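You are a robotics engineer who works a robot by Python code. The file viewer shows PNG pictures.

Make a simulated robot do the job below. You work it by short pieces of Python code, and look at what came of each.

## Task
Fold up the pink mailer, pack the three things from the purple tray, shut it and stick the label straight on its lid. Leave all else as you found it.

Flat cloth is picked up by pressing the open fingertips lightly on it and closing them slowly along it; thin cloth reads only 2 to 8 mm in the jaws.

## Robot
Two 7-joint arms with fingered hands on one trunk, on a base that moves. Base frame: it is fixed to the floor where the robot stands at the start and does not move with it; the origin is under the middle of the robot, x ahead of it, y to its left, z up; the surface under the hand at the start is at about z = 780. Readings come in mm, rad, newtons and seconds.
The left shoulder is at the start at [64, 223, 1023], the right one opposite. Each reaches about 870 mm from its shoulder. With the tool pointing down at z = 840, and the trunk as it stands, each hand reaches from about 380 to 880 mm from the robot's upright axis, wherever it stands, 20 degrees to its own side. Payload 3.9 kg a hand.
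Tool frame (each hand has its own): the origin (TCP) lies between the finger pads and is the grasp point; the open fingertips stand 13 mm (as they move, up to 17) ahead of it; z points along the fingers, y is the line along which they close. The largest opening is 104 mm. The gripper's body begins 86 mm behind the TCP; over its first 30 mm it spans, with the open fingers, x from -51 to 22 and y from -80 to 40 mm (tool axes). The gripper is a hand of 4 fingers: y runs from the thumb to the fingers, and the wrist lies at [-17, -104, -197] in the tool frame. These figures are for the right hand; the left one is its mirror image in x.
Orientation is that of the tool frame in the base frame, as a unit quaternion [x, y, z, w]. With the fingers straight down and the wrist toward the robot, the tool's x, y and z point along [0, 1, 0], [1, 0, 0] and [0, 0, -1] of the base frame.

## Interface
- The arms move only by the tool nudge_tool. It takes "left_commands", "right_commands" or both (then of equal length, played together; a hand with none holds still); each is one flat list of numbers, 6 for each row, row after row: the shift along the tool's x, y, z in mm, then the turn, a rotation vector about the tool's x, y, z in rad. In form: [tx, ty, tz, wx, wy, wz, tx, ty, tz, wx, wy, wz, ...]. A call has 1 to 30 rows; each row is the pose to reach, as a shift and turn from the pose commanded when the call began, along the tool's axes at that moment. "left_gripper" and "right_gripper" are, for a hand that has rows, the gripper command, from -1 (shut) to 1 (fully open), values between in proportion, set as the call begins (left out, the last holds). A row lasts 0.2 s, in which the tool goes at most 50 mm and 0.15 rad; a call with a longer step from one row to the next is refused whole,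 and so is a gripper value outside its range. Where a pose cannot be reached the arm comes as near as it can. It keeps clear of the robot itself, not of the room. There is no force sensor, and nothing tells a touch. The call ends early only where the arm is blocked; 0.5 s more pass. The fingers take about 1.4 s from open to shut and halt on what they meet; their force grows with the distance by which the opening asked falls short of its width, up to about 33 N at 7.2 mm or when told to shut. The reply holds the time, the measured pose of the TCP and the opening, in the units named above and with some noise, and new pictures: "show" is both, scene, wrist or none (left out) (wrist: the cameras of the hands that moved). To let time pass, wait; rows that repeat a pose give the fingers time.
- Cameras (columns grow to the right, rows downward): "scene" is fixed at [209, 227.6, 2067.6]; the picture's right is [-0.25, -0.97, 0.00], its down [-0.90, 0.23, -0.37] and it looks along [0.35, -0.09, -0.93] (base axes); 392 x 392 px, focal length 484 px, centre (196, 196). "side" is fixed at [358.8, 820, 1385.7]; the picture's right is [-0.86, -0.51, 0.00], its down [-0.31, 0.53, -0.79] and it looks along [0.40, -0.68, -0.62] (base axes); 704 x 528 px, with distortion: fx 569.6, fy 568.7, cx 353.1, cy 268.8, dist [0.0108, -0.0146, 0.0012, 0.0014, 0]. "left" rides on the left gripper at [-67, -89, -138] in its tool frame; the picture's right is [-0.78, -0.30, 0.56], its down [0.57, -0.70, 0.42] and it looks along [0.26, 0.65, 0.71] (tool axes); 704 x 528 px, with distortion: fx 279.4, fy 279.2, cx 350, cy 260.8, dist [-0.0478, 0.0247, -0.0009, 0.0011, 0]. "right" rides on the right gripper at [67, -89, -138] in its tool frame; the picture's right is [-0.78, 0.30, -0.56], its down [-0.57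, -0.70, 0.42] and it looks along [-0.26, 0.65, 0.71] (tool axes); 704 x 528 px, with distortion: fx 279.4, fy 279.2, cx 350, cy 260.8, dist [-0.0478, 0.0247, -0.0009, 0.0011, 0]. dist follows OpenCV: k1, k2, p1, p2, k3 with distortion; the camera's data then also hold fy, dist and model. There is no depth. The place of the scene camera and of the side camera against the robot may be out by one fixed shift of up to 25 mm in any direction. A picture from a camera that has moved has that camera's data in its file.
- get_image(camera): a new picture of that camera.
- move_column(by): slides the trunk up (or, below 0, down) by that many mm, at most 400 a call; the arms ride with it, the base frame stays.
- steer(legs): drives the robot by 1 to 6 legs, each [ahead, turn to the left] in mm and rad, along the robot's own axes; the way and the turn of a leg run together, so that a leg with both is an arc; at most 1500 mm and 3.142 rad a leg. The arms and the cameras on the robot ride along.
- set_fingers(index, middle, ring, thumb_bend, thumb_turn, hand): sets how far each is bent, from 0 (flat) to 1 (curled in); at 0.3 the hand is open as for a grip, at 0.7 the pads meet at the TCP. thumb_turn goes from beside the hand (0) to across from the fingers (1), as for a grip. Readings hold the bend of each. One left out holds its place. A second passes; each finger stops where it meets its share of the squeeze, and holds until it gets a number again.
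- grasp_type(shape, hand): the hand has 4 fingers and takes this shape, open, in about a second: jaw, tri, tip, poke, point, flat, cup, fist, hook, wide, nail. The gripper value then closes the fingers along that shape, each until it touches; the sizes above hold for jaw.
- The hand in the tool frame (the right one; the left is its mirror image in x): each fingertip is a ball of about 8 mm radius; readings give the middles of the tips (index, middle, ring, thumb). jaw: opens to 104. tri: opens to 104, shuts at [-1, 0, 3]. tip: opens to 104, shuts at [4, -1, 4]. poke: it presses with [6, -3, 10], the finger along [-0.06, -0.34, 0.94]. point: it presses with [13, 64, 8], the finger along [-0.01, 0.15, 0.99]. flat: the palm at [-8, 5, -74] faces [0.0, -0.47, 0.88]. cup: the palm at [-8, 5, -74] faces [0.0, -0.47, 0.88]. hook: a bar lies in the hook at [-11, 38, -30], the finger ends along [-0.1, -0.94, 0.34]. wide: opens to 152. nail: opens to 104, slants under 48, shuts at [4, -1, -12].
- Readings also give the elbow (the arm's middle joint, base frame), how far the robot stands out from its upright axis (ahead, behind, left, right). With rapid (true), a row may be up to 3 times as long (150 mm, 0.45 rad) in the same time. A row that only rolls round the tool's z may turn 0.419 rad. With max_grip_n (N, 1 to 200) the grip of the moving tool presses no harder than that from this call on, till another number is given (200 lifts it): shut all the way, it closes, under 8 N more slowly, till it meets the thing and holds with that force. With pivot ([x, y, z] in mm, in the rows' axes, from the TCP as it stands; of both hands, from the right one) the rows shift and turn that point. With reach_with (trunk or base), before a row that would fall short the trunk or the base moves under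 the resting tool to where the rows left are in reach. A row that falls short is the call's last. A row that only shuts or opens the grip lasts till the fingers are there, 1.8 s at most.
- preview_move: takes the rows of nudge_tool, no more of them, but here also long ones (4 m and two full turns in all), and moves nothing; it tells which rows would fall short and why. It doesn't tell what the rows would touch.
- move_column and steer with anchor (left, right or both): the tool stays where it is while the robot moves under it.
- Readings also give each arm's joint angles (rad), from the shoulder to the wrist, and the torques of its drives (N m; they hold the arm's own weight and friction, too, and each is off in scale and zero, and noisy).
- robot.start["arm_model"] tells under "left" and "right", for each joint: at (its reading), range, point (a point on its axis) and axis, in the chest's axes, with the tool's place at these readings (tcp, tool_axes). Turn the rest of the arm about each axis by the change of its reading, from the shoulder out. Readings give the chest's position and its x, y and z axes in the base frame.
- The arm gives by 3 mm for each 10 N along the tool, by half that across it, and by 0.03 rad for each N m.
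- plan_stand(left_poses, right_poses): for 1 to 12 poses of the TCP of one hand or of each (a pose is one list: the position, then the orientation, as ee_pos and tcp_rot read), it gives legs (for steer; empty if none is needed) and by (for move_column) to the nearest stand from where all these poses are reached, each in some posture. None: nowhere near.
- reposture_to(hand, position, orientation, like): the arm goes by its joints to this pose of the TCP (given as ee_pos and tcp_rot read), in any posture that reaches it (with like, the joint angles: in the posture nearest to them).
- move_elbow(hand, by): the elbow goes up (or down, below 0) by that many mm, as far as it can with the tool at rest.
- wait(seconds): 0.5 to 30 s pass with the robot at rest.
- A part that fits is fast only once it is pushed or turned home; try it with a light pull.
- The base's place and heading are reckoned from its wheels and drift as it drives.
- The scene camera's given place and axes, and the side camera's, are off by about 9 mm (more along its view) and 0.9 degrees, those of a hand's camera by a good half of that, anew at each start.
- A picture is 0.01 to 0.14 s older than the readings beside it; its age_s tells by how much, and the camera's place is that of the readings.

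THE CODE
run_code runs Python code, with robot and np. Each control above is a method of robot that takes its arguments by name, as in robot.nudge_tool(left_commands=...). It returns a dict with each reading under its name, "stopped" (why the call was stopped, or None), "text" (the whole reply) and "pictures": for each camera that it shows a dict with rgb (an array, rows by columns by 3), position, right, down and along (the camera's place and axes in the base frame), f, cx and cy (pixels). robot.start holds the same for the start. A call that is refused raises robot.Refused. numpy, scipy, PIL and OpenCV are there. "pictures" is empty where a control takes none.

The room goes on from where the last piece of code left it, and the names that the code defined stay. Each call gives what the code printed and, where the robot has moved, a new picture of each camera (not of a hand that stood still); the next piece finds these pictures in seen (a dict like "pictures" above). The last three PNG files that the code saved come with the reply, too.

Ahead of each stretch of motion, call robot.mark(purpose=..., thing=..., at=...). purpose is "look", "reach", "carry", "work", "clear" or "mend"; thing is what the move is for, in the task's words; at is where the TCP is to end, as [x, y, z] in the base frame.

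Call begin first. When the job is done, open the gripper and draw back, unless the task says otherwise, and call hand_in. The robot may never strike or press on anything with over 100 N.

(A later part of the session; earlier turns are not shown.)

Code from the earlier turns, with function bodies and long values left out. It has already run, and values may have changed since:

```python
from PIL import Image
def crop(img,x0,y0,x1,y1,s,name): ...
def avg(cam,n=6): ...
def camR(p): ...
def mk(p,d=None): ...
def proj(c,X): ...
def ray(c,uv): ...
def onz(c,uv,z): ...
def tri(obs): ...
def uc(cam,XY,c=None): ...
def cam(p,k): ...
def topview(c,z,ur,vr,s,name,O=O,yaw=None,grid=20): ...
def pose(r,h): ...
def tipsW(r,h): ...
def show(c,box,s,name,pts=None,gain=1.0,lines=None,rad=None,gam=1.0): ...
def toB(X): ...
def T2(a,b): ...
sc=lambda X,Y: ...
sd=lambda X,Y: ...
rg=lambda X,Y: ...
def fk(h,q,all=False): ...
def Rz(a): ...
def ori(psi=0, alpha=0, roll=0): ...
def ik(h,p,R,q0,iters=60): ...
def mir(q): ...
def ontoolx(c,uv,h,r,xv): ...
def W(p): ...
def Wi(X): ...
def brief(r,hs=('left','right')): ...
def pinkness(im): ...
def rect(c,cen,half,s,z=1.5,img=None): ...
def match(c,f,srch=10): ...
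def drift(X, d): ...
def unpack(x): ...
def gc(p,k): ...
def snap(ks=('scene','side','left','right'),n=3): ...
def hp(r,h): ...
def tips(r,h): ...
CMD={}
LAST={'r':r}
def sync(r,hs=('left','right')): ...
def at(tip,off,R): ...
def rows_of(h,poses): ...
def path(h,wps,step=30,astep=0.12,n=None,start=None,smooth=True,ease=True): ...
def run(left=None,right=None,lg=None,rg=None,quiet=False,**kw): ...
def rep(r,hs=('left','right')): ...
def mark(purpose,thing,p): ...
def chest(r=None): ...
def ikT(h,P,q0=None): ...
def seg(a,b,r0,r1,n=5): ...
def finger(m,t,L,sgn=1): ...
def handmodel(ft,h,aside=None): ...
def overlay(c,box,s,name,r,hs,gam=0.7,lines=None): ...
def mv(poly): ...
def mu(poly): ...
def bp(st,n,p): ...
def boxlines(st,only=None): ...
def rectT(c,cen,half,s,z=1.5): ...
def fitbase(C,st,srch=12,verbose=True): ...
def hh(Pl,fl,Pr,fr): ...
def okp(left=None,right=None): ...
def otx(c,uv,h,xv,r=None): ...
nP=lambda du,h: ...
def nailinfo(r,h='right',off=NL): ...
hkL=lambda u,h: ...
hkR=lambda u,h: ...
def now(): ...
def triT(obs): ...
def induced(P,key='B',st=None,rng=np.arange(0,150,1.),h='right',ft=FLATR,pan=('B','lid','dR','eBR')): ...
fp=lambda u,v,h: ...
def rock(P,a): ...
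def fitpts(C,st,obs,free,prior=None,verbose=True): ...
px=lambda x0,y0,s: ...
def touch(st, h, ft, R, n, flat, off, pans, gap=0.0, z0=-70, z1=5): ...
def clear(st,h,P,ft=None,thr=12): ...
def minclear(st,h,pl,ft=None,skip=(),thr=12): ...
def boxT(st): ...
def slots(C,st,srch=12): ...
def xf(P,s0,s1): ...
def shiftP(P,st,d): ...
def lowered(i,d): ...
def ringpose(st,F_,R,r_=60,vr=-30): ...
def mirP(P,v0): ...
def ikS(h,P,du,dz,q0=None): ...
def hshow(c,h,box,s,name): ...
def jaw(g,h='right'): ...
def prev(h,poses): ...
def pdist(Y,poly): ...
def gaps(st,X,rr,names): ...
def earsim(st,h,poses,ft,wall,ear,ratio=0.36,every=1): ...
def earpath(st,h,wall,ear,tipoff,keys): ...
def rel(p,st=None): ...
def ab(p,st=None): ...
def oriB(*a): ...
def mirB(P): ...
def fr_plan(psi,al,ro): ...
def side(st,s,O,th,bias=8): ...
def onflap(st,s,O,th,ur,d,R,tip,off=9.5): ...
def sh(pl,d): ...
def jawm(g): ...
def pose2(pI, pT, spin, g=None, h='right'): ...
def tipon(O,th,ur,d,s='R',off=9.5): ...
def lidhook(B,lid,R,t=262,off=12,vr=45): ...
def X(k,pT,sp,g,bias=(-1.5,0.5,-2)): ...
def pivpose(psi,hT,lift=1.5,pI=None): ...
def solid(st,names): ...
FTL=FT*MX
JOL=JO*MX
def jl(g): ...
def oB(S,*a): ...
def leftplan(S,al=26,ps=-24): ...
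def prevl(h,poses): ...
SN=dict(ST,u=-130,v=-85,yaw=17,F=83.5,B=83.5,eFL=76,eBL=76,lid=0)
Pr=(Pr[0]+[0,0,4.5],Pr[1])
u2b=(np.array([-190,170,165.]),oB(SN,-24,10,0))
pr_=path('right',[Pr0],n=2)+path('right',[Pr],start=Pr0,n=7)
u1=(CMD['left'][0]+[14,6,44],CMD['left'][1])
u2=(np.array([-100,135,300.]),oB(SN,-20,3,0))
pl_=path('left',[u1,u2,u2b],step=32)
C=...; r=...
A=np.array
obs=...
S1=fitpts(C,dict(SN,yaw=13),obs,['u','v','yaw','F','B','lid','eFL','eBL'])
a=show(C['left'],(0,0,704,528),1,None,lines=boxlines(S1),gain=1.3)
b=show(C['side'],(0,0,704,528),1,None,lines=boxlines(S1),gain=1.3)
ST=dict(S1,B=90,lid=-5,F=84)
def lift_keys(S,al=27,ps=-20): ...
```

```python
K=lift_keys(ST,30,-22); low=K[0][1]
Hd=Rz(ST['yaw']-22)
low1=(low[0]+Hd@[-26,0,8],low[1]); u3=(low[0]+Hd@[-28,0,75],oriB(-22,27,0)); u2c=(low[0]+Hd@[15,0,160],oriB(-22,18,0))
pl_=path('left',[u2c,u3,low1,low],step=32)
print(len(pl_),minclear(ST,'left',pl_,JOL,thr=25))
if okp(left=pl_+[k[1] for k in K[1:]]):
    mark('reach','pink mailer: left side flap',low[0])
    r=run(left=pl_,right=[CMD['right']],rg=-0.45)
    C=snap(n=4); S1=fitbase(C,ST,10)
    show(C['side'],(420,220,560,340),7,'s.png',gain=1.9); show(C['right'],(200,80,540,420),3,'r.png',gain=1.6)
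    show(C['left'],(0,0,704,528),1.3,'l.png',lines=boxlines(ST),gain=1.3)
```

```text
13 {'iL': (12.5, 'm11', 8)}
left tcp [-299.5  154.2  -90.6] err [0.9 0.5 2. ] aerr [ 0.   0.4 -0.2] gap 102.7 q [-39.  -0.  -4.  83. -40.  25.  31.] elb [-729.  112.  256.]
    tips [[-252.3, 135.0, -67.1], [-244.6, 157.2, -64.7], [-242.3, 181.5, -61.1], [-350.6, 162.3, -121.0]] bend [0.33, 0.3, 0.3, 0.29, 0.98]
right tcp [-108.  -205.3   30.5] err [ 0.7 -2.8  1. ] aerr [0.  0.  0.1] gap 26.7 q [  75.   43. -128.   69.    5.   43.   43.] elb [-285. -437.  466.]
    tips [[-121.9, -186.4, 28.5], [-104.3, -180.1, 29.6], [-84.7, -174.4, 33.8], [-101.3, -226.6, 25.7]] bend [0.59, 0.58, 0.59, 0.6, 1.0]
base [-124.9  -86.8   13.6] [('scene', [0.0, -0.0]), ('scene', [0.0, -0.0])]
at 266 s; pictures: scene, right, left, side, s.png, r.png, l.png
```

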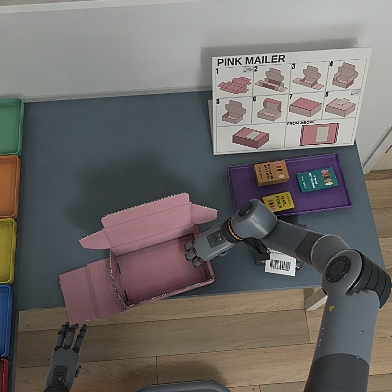

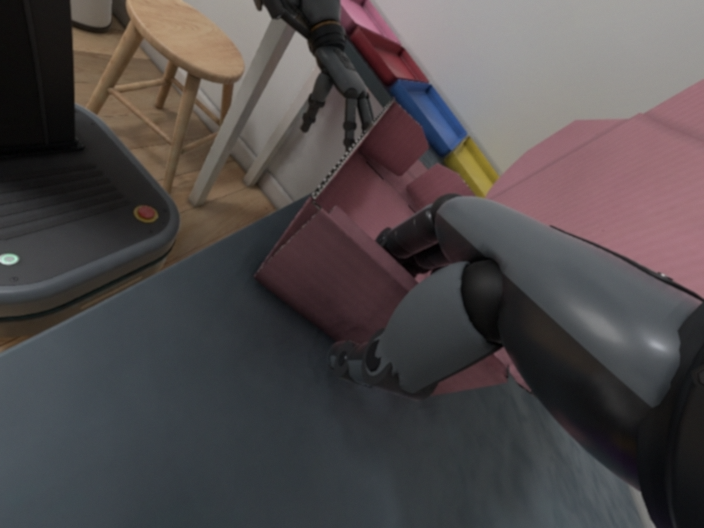

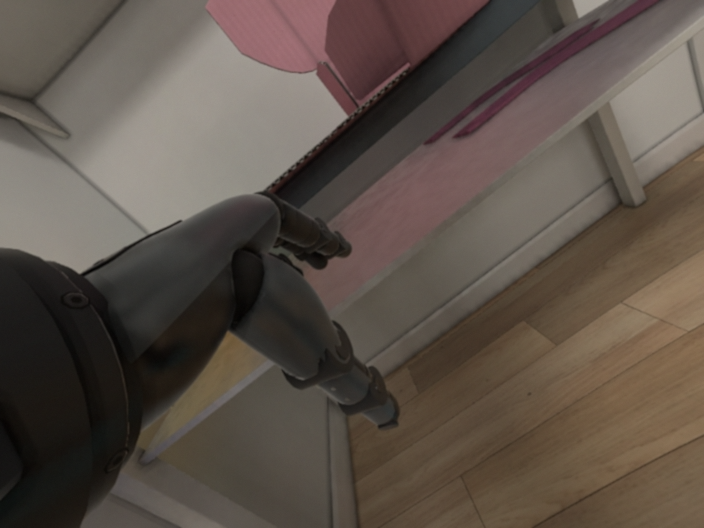

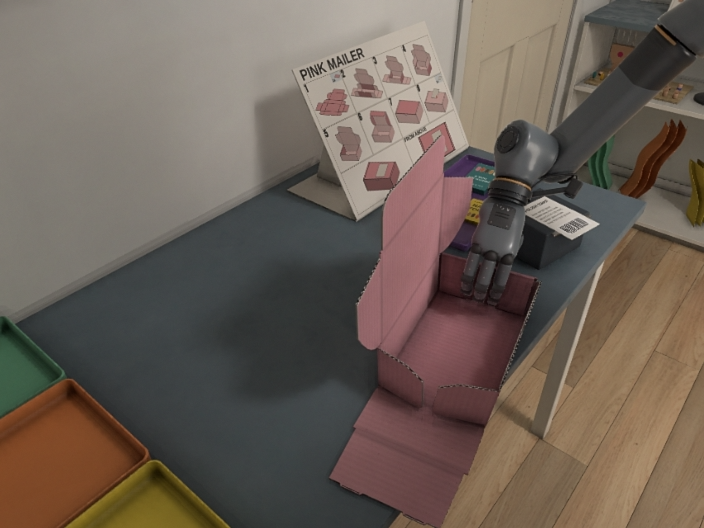

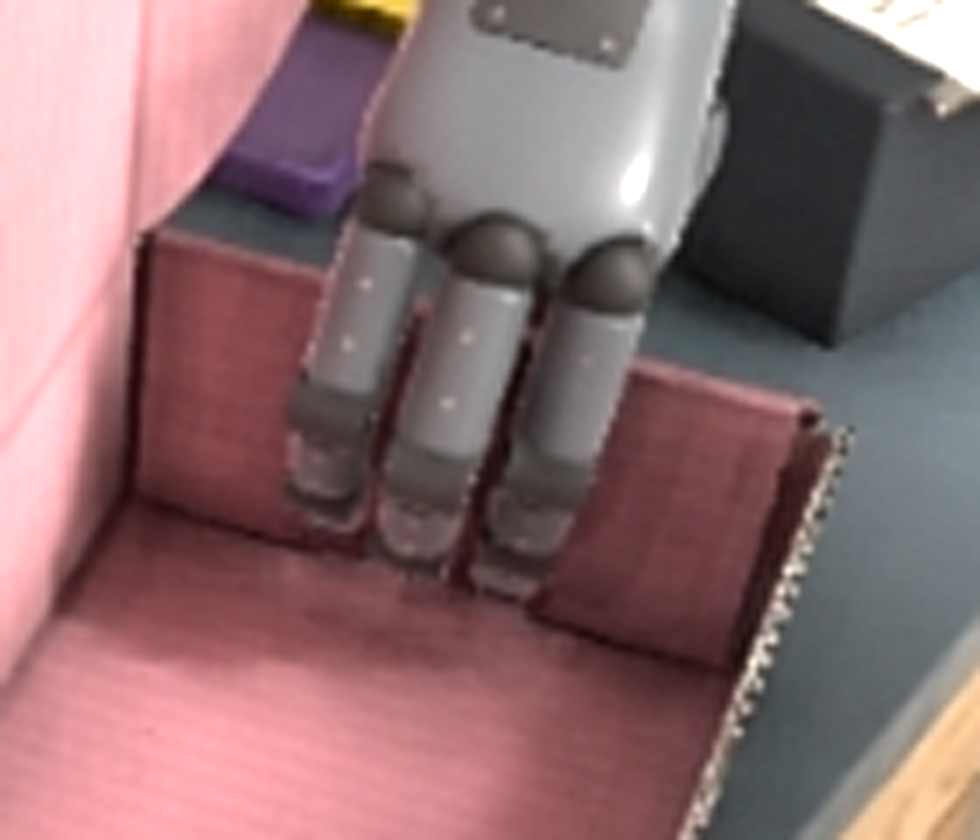

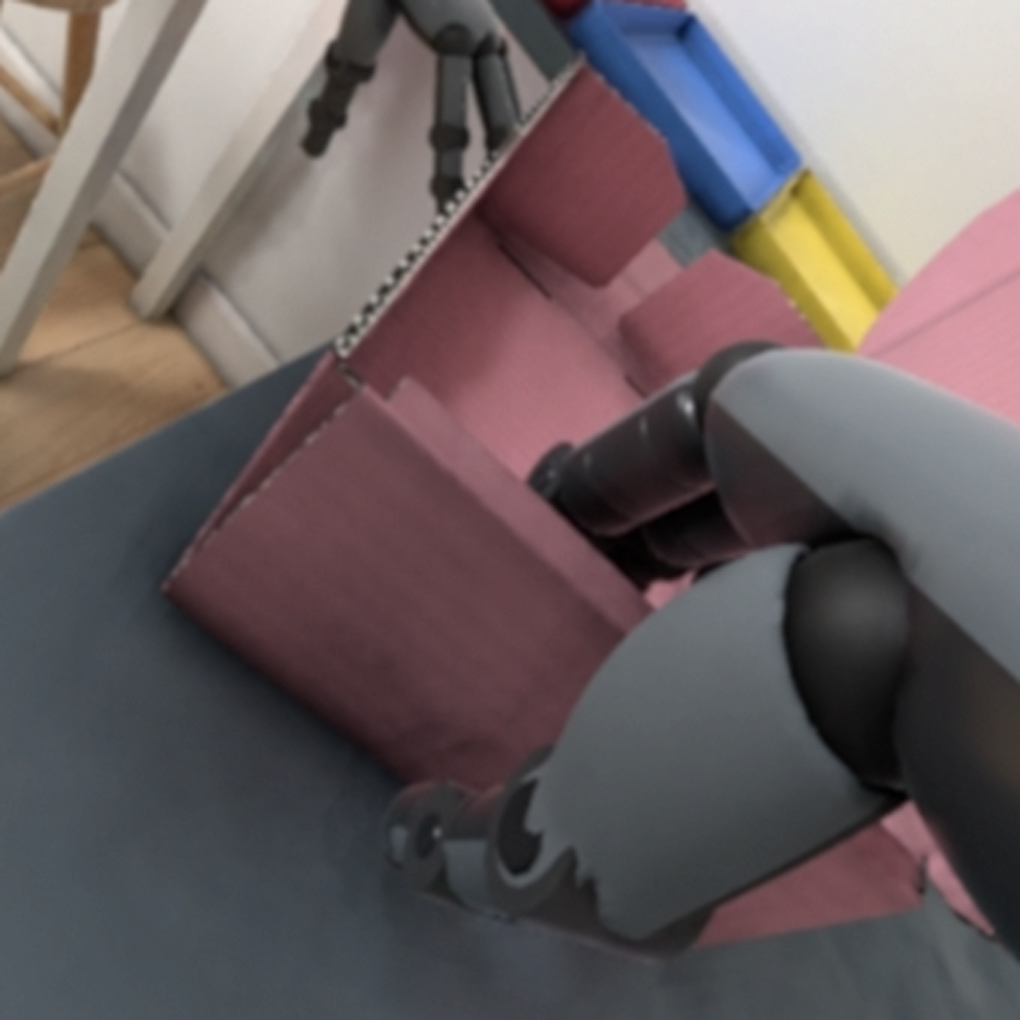

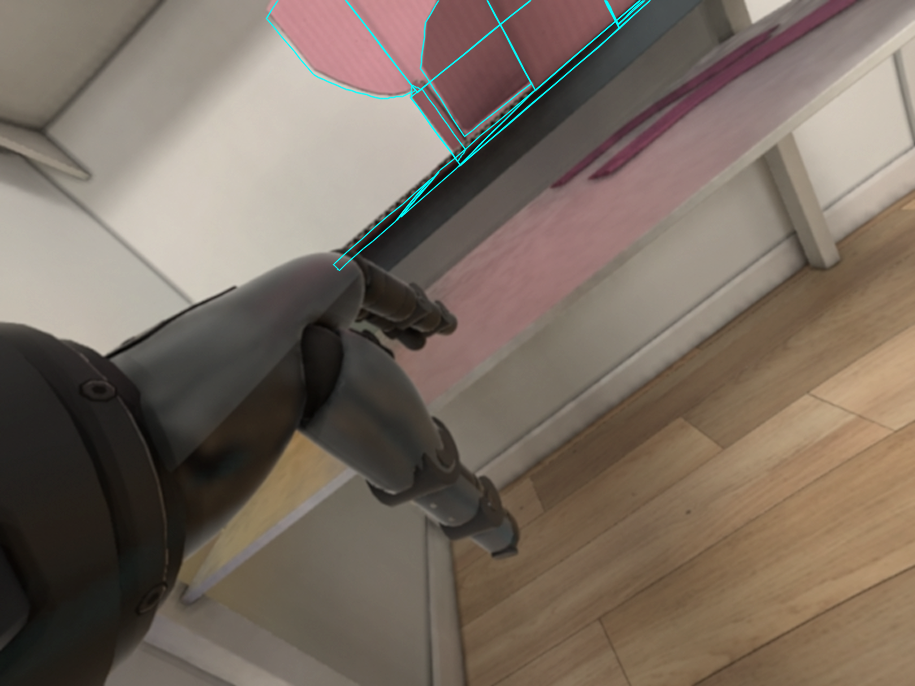

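```python
ST=dict(ST,u=-122.5,v=-86.5)
r1=(ab((-16,-114,94)),oriB(84,3,-2)); r2=(ab((-12,-72,88)),oriB(68,1,0)); r3=(ab((-8,-38,45)),oriB(55,0,0)); PH=(ab((-8,-35,8)),oriB(55,0,0))
r0=(ab((-15,-114.5,60)),CMD['right'][1])
pa=path('right',[r0,r1],step=24); pb=path('right',[r2,r3,PH],start=r1,step=26)
print(len(pa),len(pb),minclear(ST,'right',pa,jawm(-.45),thr=12),minclear(ST,'right',pb,jaw(-1),thr=15))
if okp(right=pa+pb):
    mark('reach','pink mailer: hold its base down',PH[0])
    run(right=pa,quiet=True); r=run(right=pb,rg=-1)
    mark('reach','pink mailer: left side flap',low[0])
    r=robot.set_fingers(index=0,middle=0,ring=0,thumb_bend=0.3,hand='left'); LAST['r']=r; rep(r,('left',))
    C=snap(n=2); S1=fitbase(C,ST,10)
    a=show(C['left'],(0,0,704,528),1,None,lines=boxlines(ST),gain=1.3); b=show(C['side'],(0,0,704,528),1,None,lines=boxlines(ST),gain=1.3)
    Image.fromarray(np.hstack([a,b])).save('w.png'); show(C['side'],(420,220,560,340),7,'s.png',gain=1.9)
```

```text
4 8 {'oR': (7.7, 't10', 2), 'iR': (9.5, 'i11', 0), 'tR': (9.0, 't10', 2)} {'eFR': (14.9, 't10', 0), 'oR': (9.4, 't10', 0), 'tR': (6.8, 't10', 0), 'iR': (8.2, 't10', 0), 'base': (-5.5, 'i11', 7), 'table': (-2.5, 'i11', 7)}
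right tcp [-120.6 -121.9   15.6] err [1.4 0.5 7.6] aerr [ 0.6 -0.4  0.1] gap 0.0 q [  72.   42. -119.   87.   10.    1.   68.] elb [-291. -436.  448.]
    tips [[-126.9, -117.5, 12.3], [-108.6, -123.6, 12.4], [-90.7, -128.1, 15.2], [-119.1, -124.5, 14.7]] bend [0.71, 0.71, 0.71, 0.73, 1.0]
left tcp [-300.6  155.1  -89.2] err [-0.1  1.4  3.4] aerr [ 0.1  0.1 -0.1] gap 104.4 q [-38.  -0.  -4.  83. -40.  25.  31.] elb [-726.  113.  255.]
    tips [[-251.2, 135.7, -63.4], [-220.6, 154.4, -26.0], [-223.9, 182.9, -20.4], [-351.5, 163.2, -119.8]] bend [0.3, 0.05, 0.0, 0.32, 0.98]
base [-105.8  -87.4   22.1] [('scene', [1.5, 0.1]), ('right', [-1.5, -0.1])]
at 271 s; pictures: scene, right, side, w.png, s.png
```

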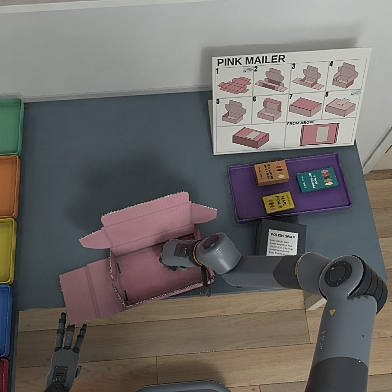

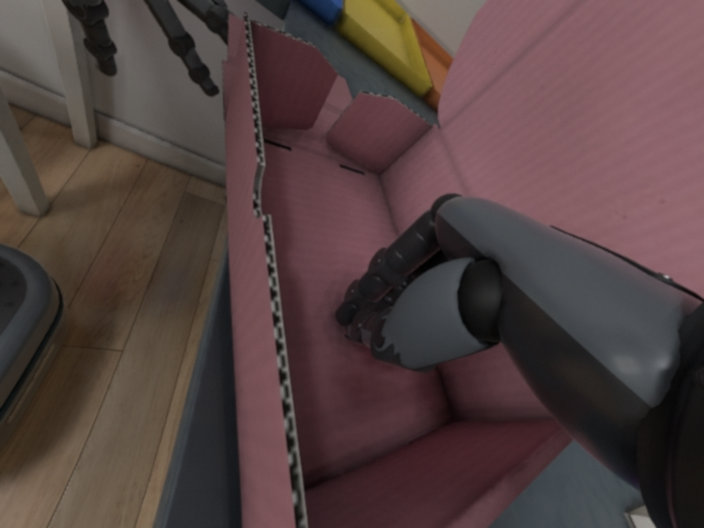

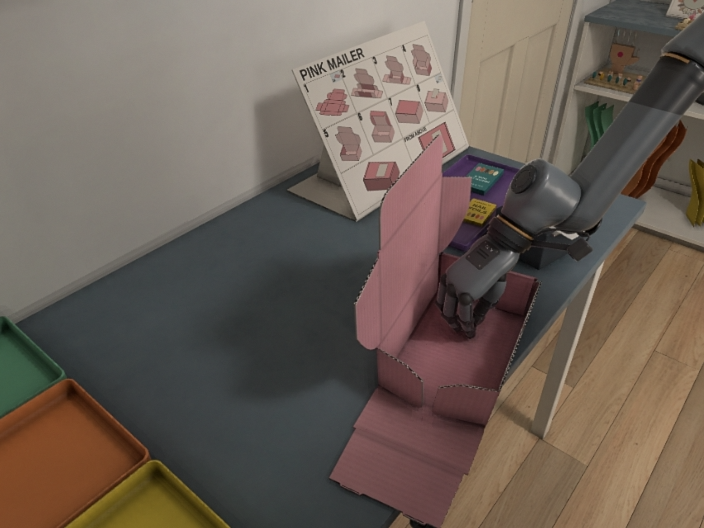

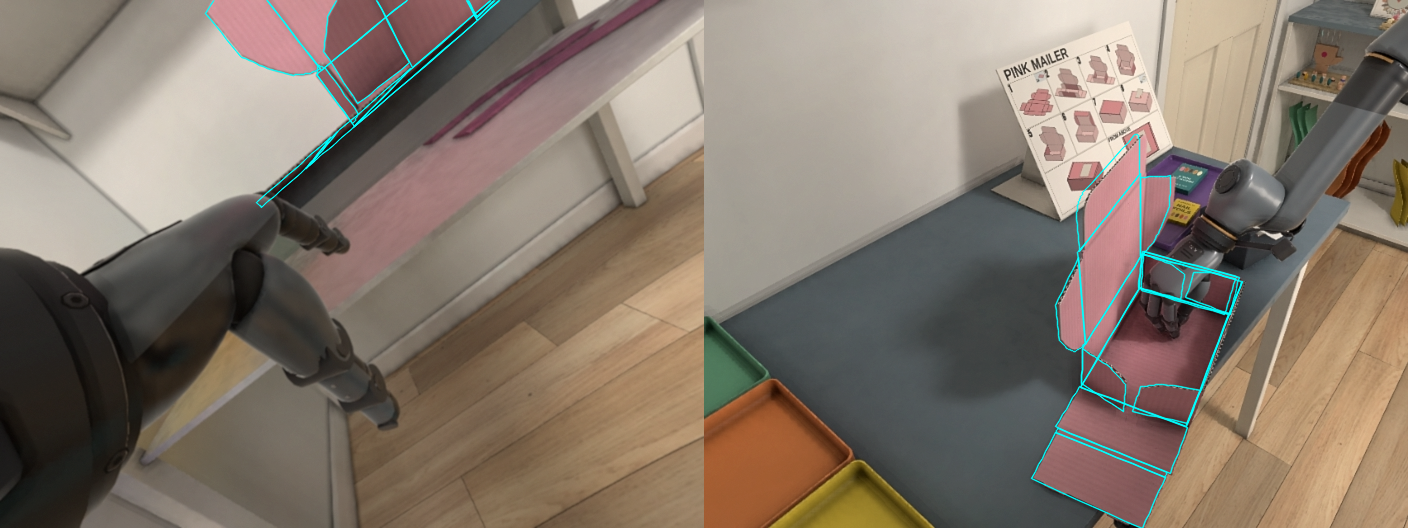

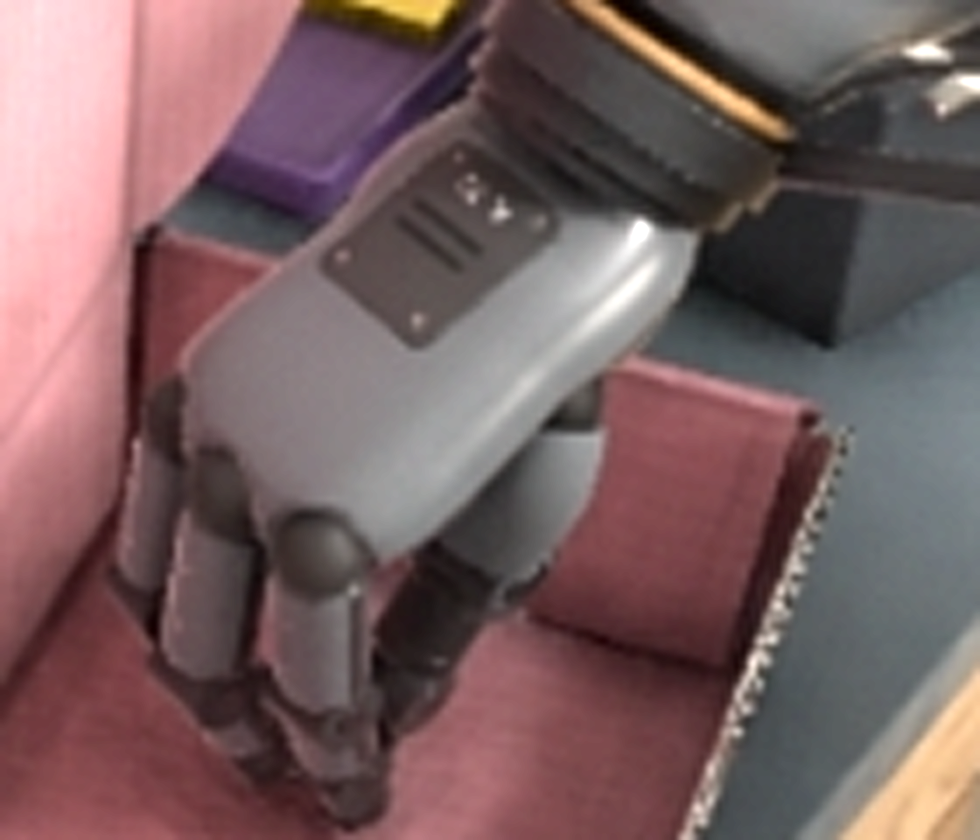

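```python
r=robot.get_image(camera='right'); print([k for k in r]); print(r['text'][:600])
print(LAST['r']['text'][:900])
show(gc(r['pictures']['right'],'right') ,(0,0,350,200),3,'r.png',gain=1.6)
```

```text
['stopped', 'text', 'taken', 'pictures']
taken
time_s: 271.2
left_ee_pos: [394.4, 487.7, 690.4]
left_tcp_rot: [0.782, 0.568, 0.152, 0.208]
left_finger_gap: 104.4
left_shape: fingers
left_bend: [0.3, 0.05, 0.0, 0.32, 0.98]
left_fingertips: [[-11.8, 57.7, 3.4], [11.3, 100.1, -15.4], [39.0, 96.4, -23.9], [0.4, -60.0, 0.9]]
left_joint angles: [-0.67, -0.003, -0.065, 1.447, -0.693, 0.438, 0.543]
left_joint torques: [-1.36, 0.86, 0.44, 9.28, -0.22, 0.64, 0.1]
left_elbow: [-32.4, 515.9, 1034.9]
right_ee_pos: [526.4, 184.8, 795.2]
right_tcp_rot: [0.265, 0.964, 0.006, 0.002]
right_finger_gap: 0.0
right_shape: jaw
right_bend: [0.71, 0.71, 0.71, 0.73, 1.0]
right_fingertips: [[7.4, 1.8, 3.3], [-11.8, 2.8, 3.3], [-30.1, 5.1, 0.5], [-2.4, -1.8, 0.9]]
right_joint angles: [1.25, 0.742, -2.084, 1.515, 0.182, 0.026, 1.189]
right_joint torques: [8.55, 2.12, 0.86, -0.68, -0.23, -0.3, -0.38]
right_elbow: [306.9, -96.8, 1227.8]
trunk travel left (down, up
at 271 s; pictures: r.png
```

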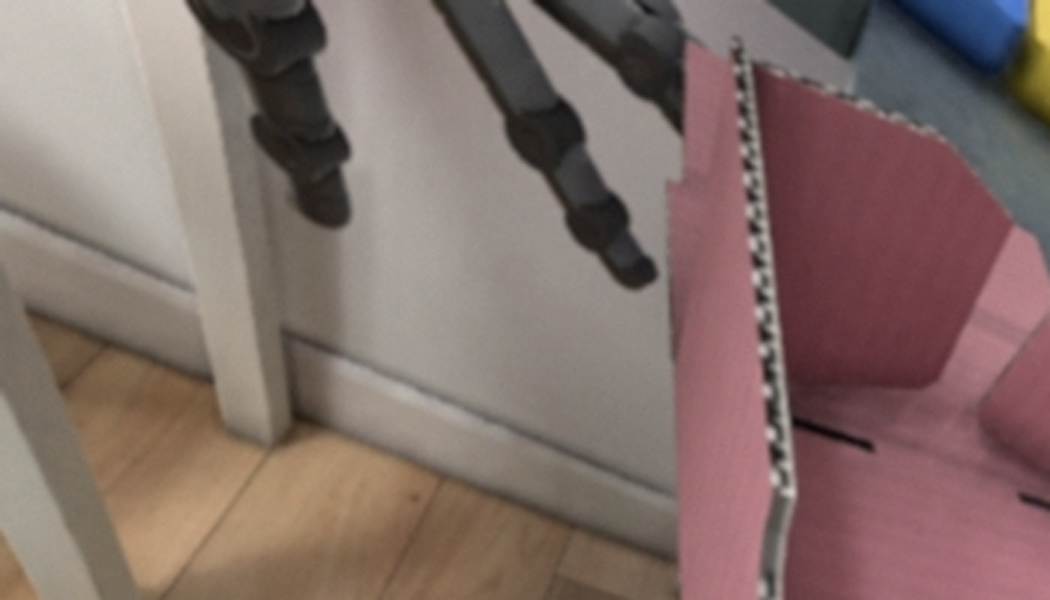

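```python
r=robot.set_fingers(index=0,hand='left'); LAST['r']=r; rep(r,('left',)); print(r['left_fingertips'])
C=snap(['right','left'],1)
show(C['right'],(0,0,350,200),3,'r.png',gain=1.6)
```

```text
left tcp [-300.6  155.   -89.1] err [-0.1  1.3  3.5] aerr [ 0.1  0.1 -0.1] gap 115.4 q [-38.  -0.  -4.  83. -40.  25.  31.] elb [-726.  113.  255.]
    tips [[-244.1, 133.7, -53.2], [-217.0, 152.7, -17.7], [-223.9, 182.8, -20.3], [-351.5, 163.1, -119.7]] bend [0.22, 0.0, 0.0, 0.32, 0.98]
[[-12.6, 69.1, -1.8], [10.3, 107.5, -20.6], [39.0, 96.4, -23.9], [0.4, -60.0, 0.9]]
at 272 s; pictures: scene, left, side, r.png
```

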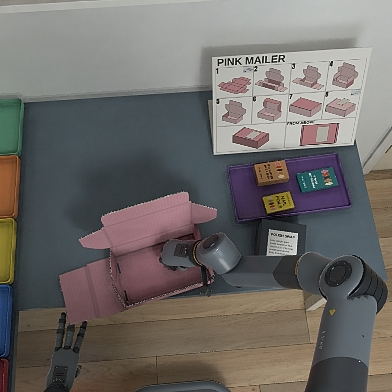

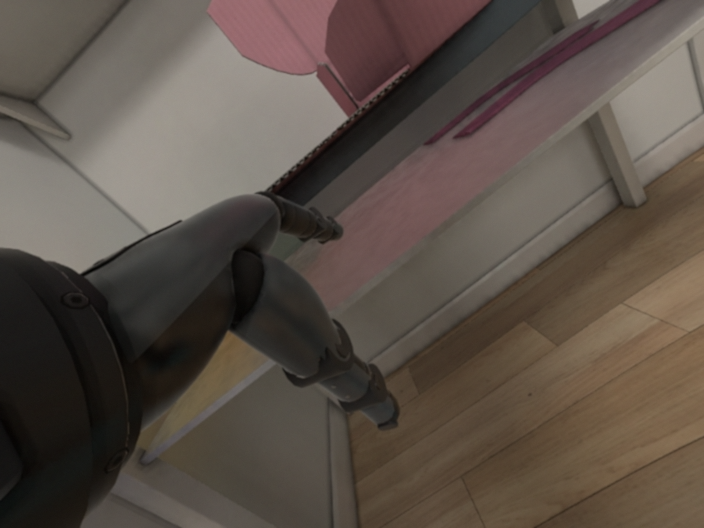

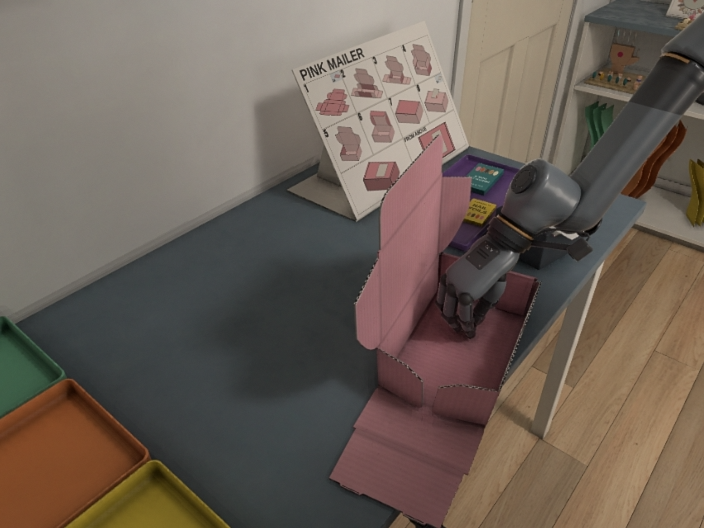

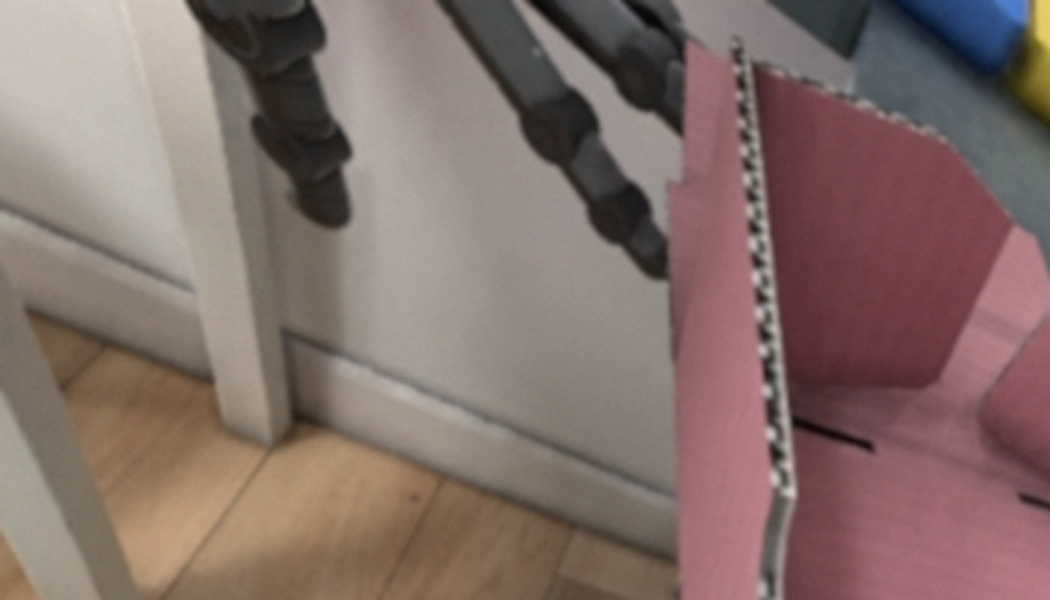

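```python
r=robot.wait(seconds=1.5); LAST['r']=r; rep(r,('left',)); print(r['left_fingertips'])
```

```text
left tcp [-300.6  155.   -89.1] err [-0.1  1.3  3.5] aerr [ 0.1  0.1 -0.1] gap 120.4 q [-38.  -0.  -4.  83. -40.  25.  31.] elb [-726.  113.  255.]
    tips [[-242.3, 131.7, -47.9], [-216.7, 153.9, -15.8], [-223.9, 182.8, -20.3], [-351.5, 163.1, -119.7]] bend [0.18, 0.0, 0.0, 0.31, 0.98]
[[-14.3, 73.5, -5.4], [11.5, 108.6, -22.2], [39.0, 96.4, -23.9], [0.4, -60.0, 0.9]]
at 274 s; pictures: scene, left, side
```

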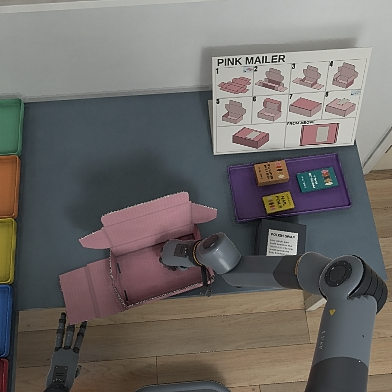

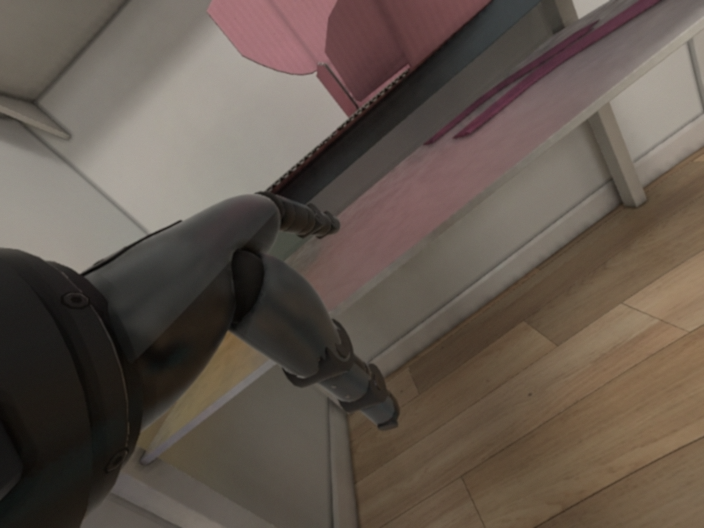

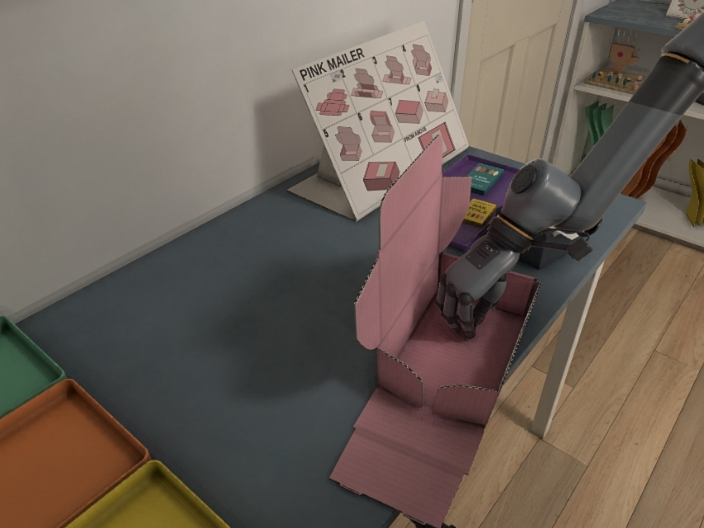

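```python
FN=np.array(r['left_fingertips']); print(rel(tips(r,'left')))
MT=np.array([11.3,107.5,-21.5]); FN0=FN.copy(); FN0[0]=FTL[0]
lk=[(6,-35,57,(-22,30,0),11),(16,-31,56,(-25,31,0),10.5),(32,-24,55,(-32,33,0),10),(55,-15,53,(-45,35,0),9.5),(75,-8,51,(-58,36,0),9.5),(87,-5,50,(-67,36,0),9.5)]
LK=[onflap(ST,'L',O,0,ur,d,oriB(*o),MT,off) for O,ur,d,o,off in lk]
for (S,P),k in zip(LK,lk): print(k[0],'th',(P[0]+P[1]@FN[3]).round(),clear(S,'left',P,FN,15),clear(S,'left',P,FN0,0),hh(P,FN,CMD['right'],jaw(-1))[0])
rk=[(87,6,-4,53,(-74,35,0),1),(90,20,-3,53,(-82,32,0),1),(90,40,-3,51,(-88,28,0),1),(90,62,-3,49,(-90,27,0),.6),(90,88,-3,47,(-90,31,0),.15),(90,120,-3,45,(-90,22,0),-.1),(90,150,-3,44,(-90,10,0),-.45),(90,180,-3,43,(-90,3,0),-.85)]
RK=[onflap(dict(ST,eFL=90,eBL=90),'L',O,th,ur,d,oriB(*o),jl(g)[1],9.5) for O,th,ur,d,o,g in rk]
for (S,P),k in zip(RK,rk): print(k[1],'tips',rel(P[0]+jl(k[5])@P[1].T).tolist(),clear(S,'left',P,jl(k[5]),8),hh(P,jl(k[5]),CMD['right'],jaw(-1)))
pl_=path('left',[P for S,P in LK],step=16,astep=0.11); print(len(pl_))
print(prevl('left',pl_+[P for S,P in RK]))
```

```text
[[ -65.1  240.3  -47.9]
 [ -35.   255.8  -15.8]
 [ -35.2  285.6  -20.3]
 [-163.9  296.5 -119.7]]
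6 th [-351.  163. -100.] {'iL': (-1.7, 'm7', 'out'), 'table': (5.7, 'm11')} {'iL': (-1.7, 'm7', 'out')} 247
16 th [-344.  167.  -78.] {'iL': (-0.1, 'm11', 'out')} {'iL': (-2.8, 'i9', 'out')} 239
32 th [-327.  170.  -46.] {'iL': (-0.6, 'm11', 'out')} {'iL': (-4.0, 'i11', 'out')} 222
55 th [-297.  162.  -10.] {'iL': (-0.9, 'm11', 'out')} {'iL': (-5.2, 'i11', 'out')} 188
75 th [-263.  146.    8.] {'iL': (-0.6, 'm11', 'out')} {'iL': (-1.9, 'i11', 'out')} 152
87 th [-241.  135.   14.] {'iL': (-0.4, 'm11', 'out')} {'iL': (-0.4, 'm11', 'out')} 127
6 tips [[-26.1, 121.9, 134.4], [-4.0, 128.4, 134.3], [19.1, 137.1, 137.8], [-42.2, 221.6, 68.3]] {'iL': (-6.5, 'i11', 'out')} (119, 'i11', 'i0')
20 tips [[-25.8, 103.6, 133.9], [-3.0, 107.0, 133.8], [21.1, 112.2, 137.4], [-28.3, 207.9, 73.1]] {'iL': (-3.1, 'i11', 'out')} (102, 'i11', 'i0')
40 tips [[-26.0, 88.2, 125.4], [-3.0, 89.2, 125.4], [21.5, 91.6, 129.1], [-17.7, 196.2, 72.0]] {'iL': (-0.7, 'i11', 'out')} (83, 'm11', 'i0')
62 tips [[-25.0, 74.6, 110.9], [-3.0, 74.8, 110.8], [20.5, 76.3, 114.5], [-14.0, 164.6, 68.3]] {'iL': (-0.0, 'i11', 'out')} (65, 'm11', 'i0')
88 tips [[-23.9, 65.7, 89.5], [-3.0, 65.8, 89.4], [19.2, 67.7, 93.0], [-14.0, 132.3, 52.2]] {'eFL': (7.8, 't10', 'out'), 'oL': (4.8, 't10', 'out'), 'iL': (0.0, 'm11', 'out')} (51, 'm11', 'i0')
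120 tips [[-23.3, 67.7, 62.4], [-3.0, 67.8, 62.3], [18.5, 69.1, 66.1], [-14.0, 127.2, 40.5]] {'eFL': (2.7, 't10', 'out'), 'oL': (-0.3, 't10', 'out'), 'iL': (0.0, 'm11', 'out')} (48, 'm7', 'i0')
150 tips [[-22.4, 80.8, 41.5], [-3.0, 80.8, 41.5], [17.5, 81.4, 45.5], [-14.0, 125.7, 35.2]] {'eFL': (1.2, 't10', 'out'), 'oL': (-1.8, 't10', 'out'), 'iL': (0.0, 'm11', 'out')} (45, 'm5', 'i0')
180 tips [[-21.4, 101.5, 31.0], [-3.0, 101.5, 31.0], [16.4, 101.7, 35.0], [-14.0, 126.2, 30.9]] {'eFL': (1.7, 't10', 'out'), 'eBL': (3.8, 'r11', 'in'), 'oL': (-1.3, 't10', 'out'), 'iL': (-0.2, 'r11', 'out')} (59, 'm5', 'i1')
15
ok
at 274 s; pictures: scene, side
```

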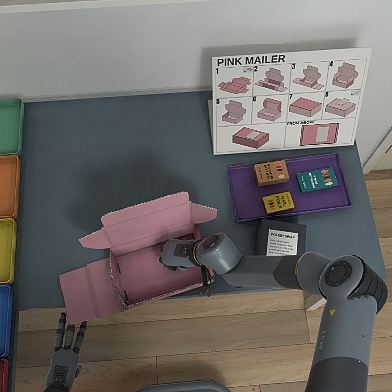

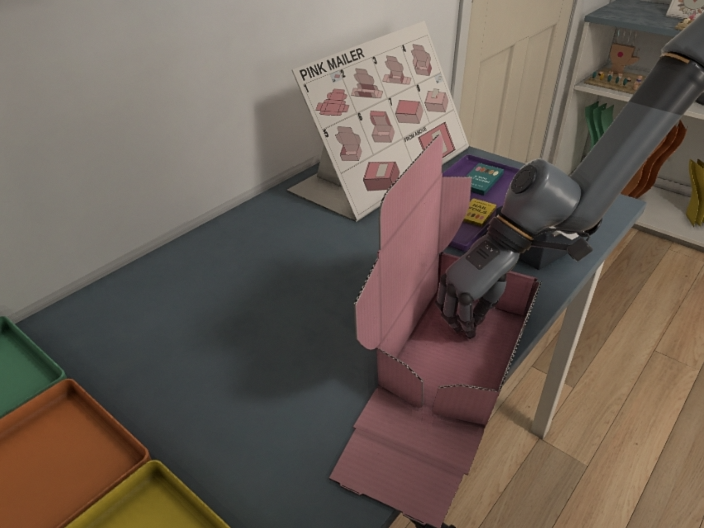

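```python
pl_=sh(pl_,np.array([0,-1,-2.]))
mark('work','pink mailer: left side up',pl_[-1][0])
r=run(left=pl_); print(r['left_fingertips'],rel(tips(r,'left')))
C=snap(n=2); S1=side(dict(ST,eFL=88,eBL=88),'L',84,8)
a=show(C['right'],(0,0,704,528),1,None,lines=boxlines(S1),gain=1.3); b=show(C['left'],(0,0,704,528),1,None,lines=boxlines(S1),gain=1.3)
Image.fromarray(np.hstack([a,b])).save('w.png')
```

```text
left tcp [-212.5   97.7   48.9] err [-0.1  2.8  1.2] aerr [0.1 0.1 0.4] gap 121.2 q [-17.  43. -23.  92. -42.  37.  62.] elb [-626.  320.  289.]
    tips [[-188.6, 42.4, 96.9], [-158.0, 44.8, 130.5], [-142.6, 70.0, 124.7], [-241.1, 136.3, 13.0]] bend [0.17, 0.0, 0.0, 0.31, 0.98]
[[-14.3, 75.5, -4.7], [11.5, 108.6, -22.2], [39.0, 96.4, -23.9], [0.4, -60.0, 0.9]] [[-33.9 140.9  96.9]
 [ -3.7 135.9 130.5]
 [ 17.2 156.9 124.7]
 [-62.9 244.5  13. ]]
at 277 s; pictures: scene, left, side, w.png
```

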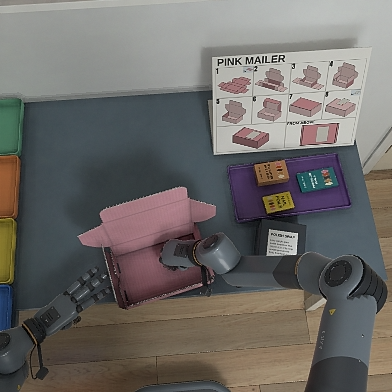

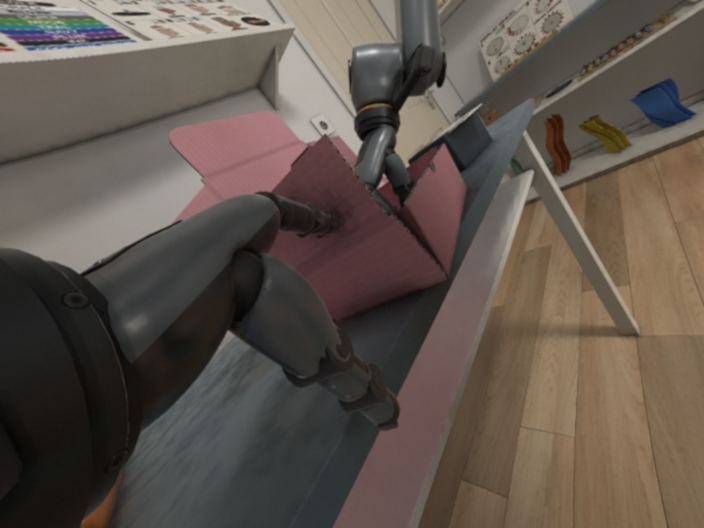

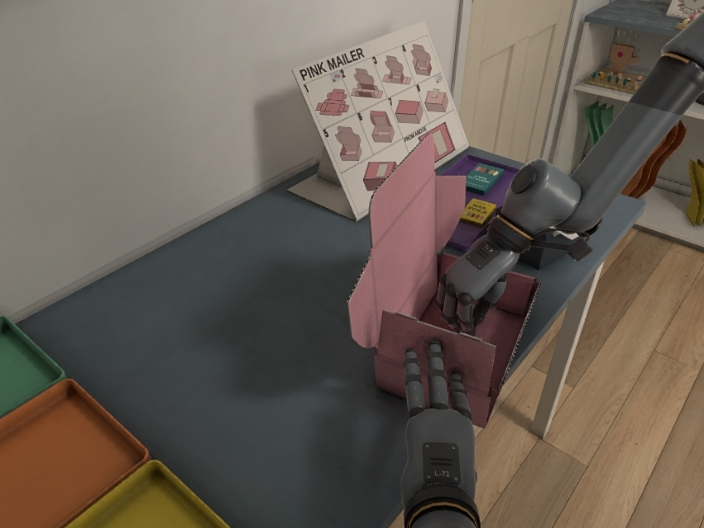

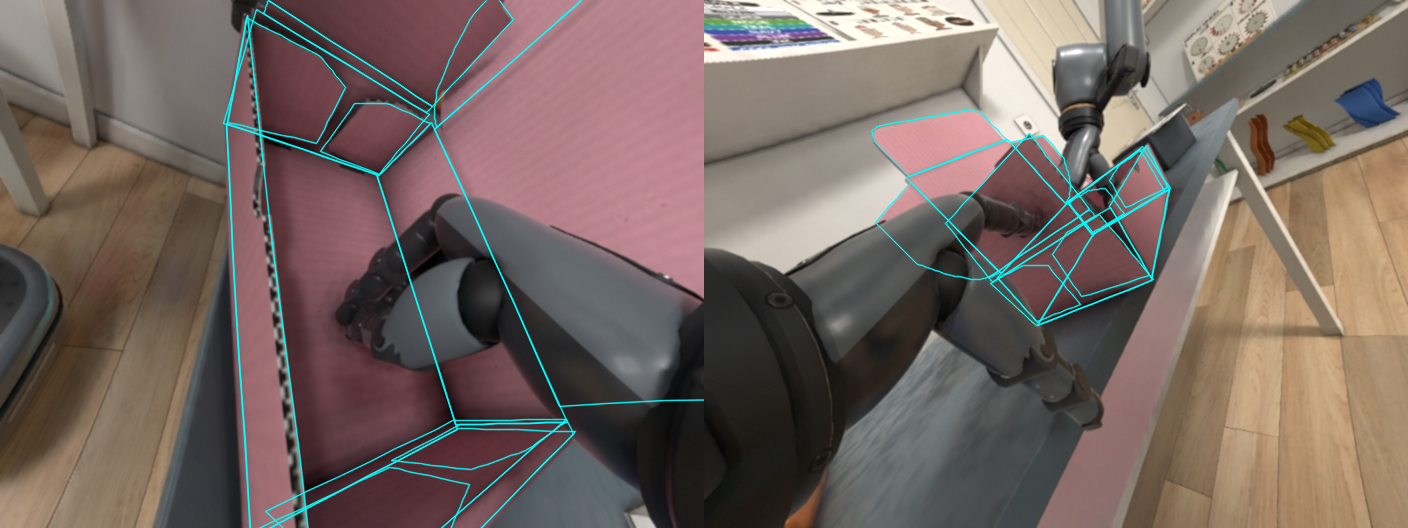

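```python
C=snap(n=4)
show(C['right'],(200,0,560,220),3.5,'r.png',gain=1.8)
show(C['side'],(330,230,560,450),4.2,'s.png',gain=1.6)
show(C['left'],(260,100,520,340),4,'l.png',gain=1.7)
```

```text
at 277 s; pictures: r.png, s.png, l.png
```

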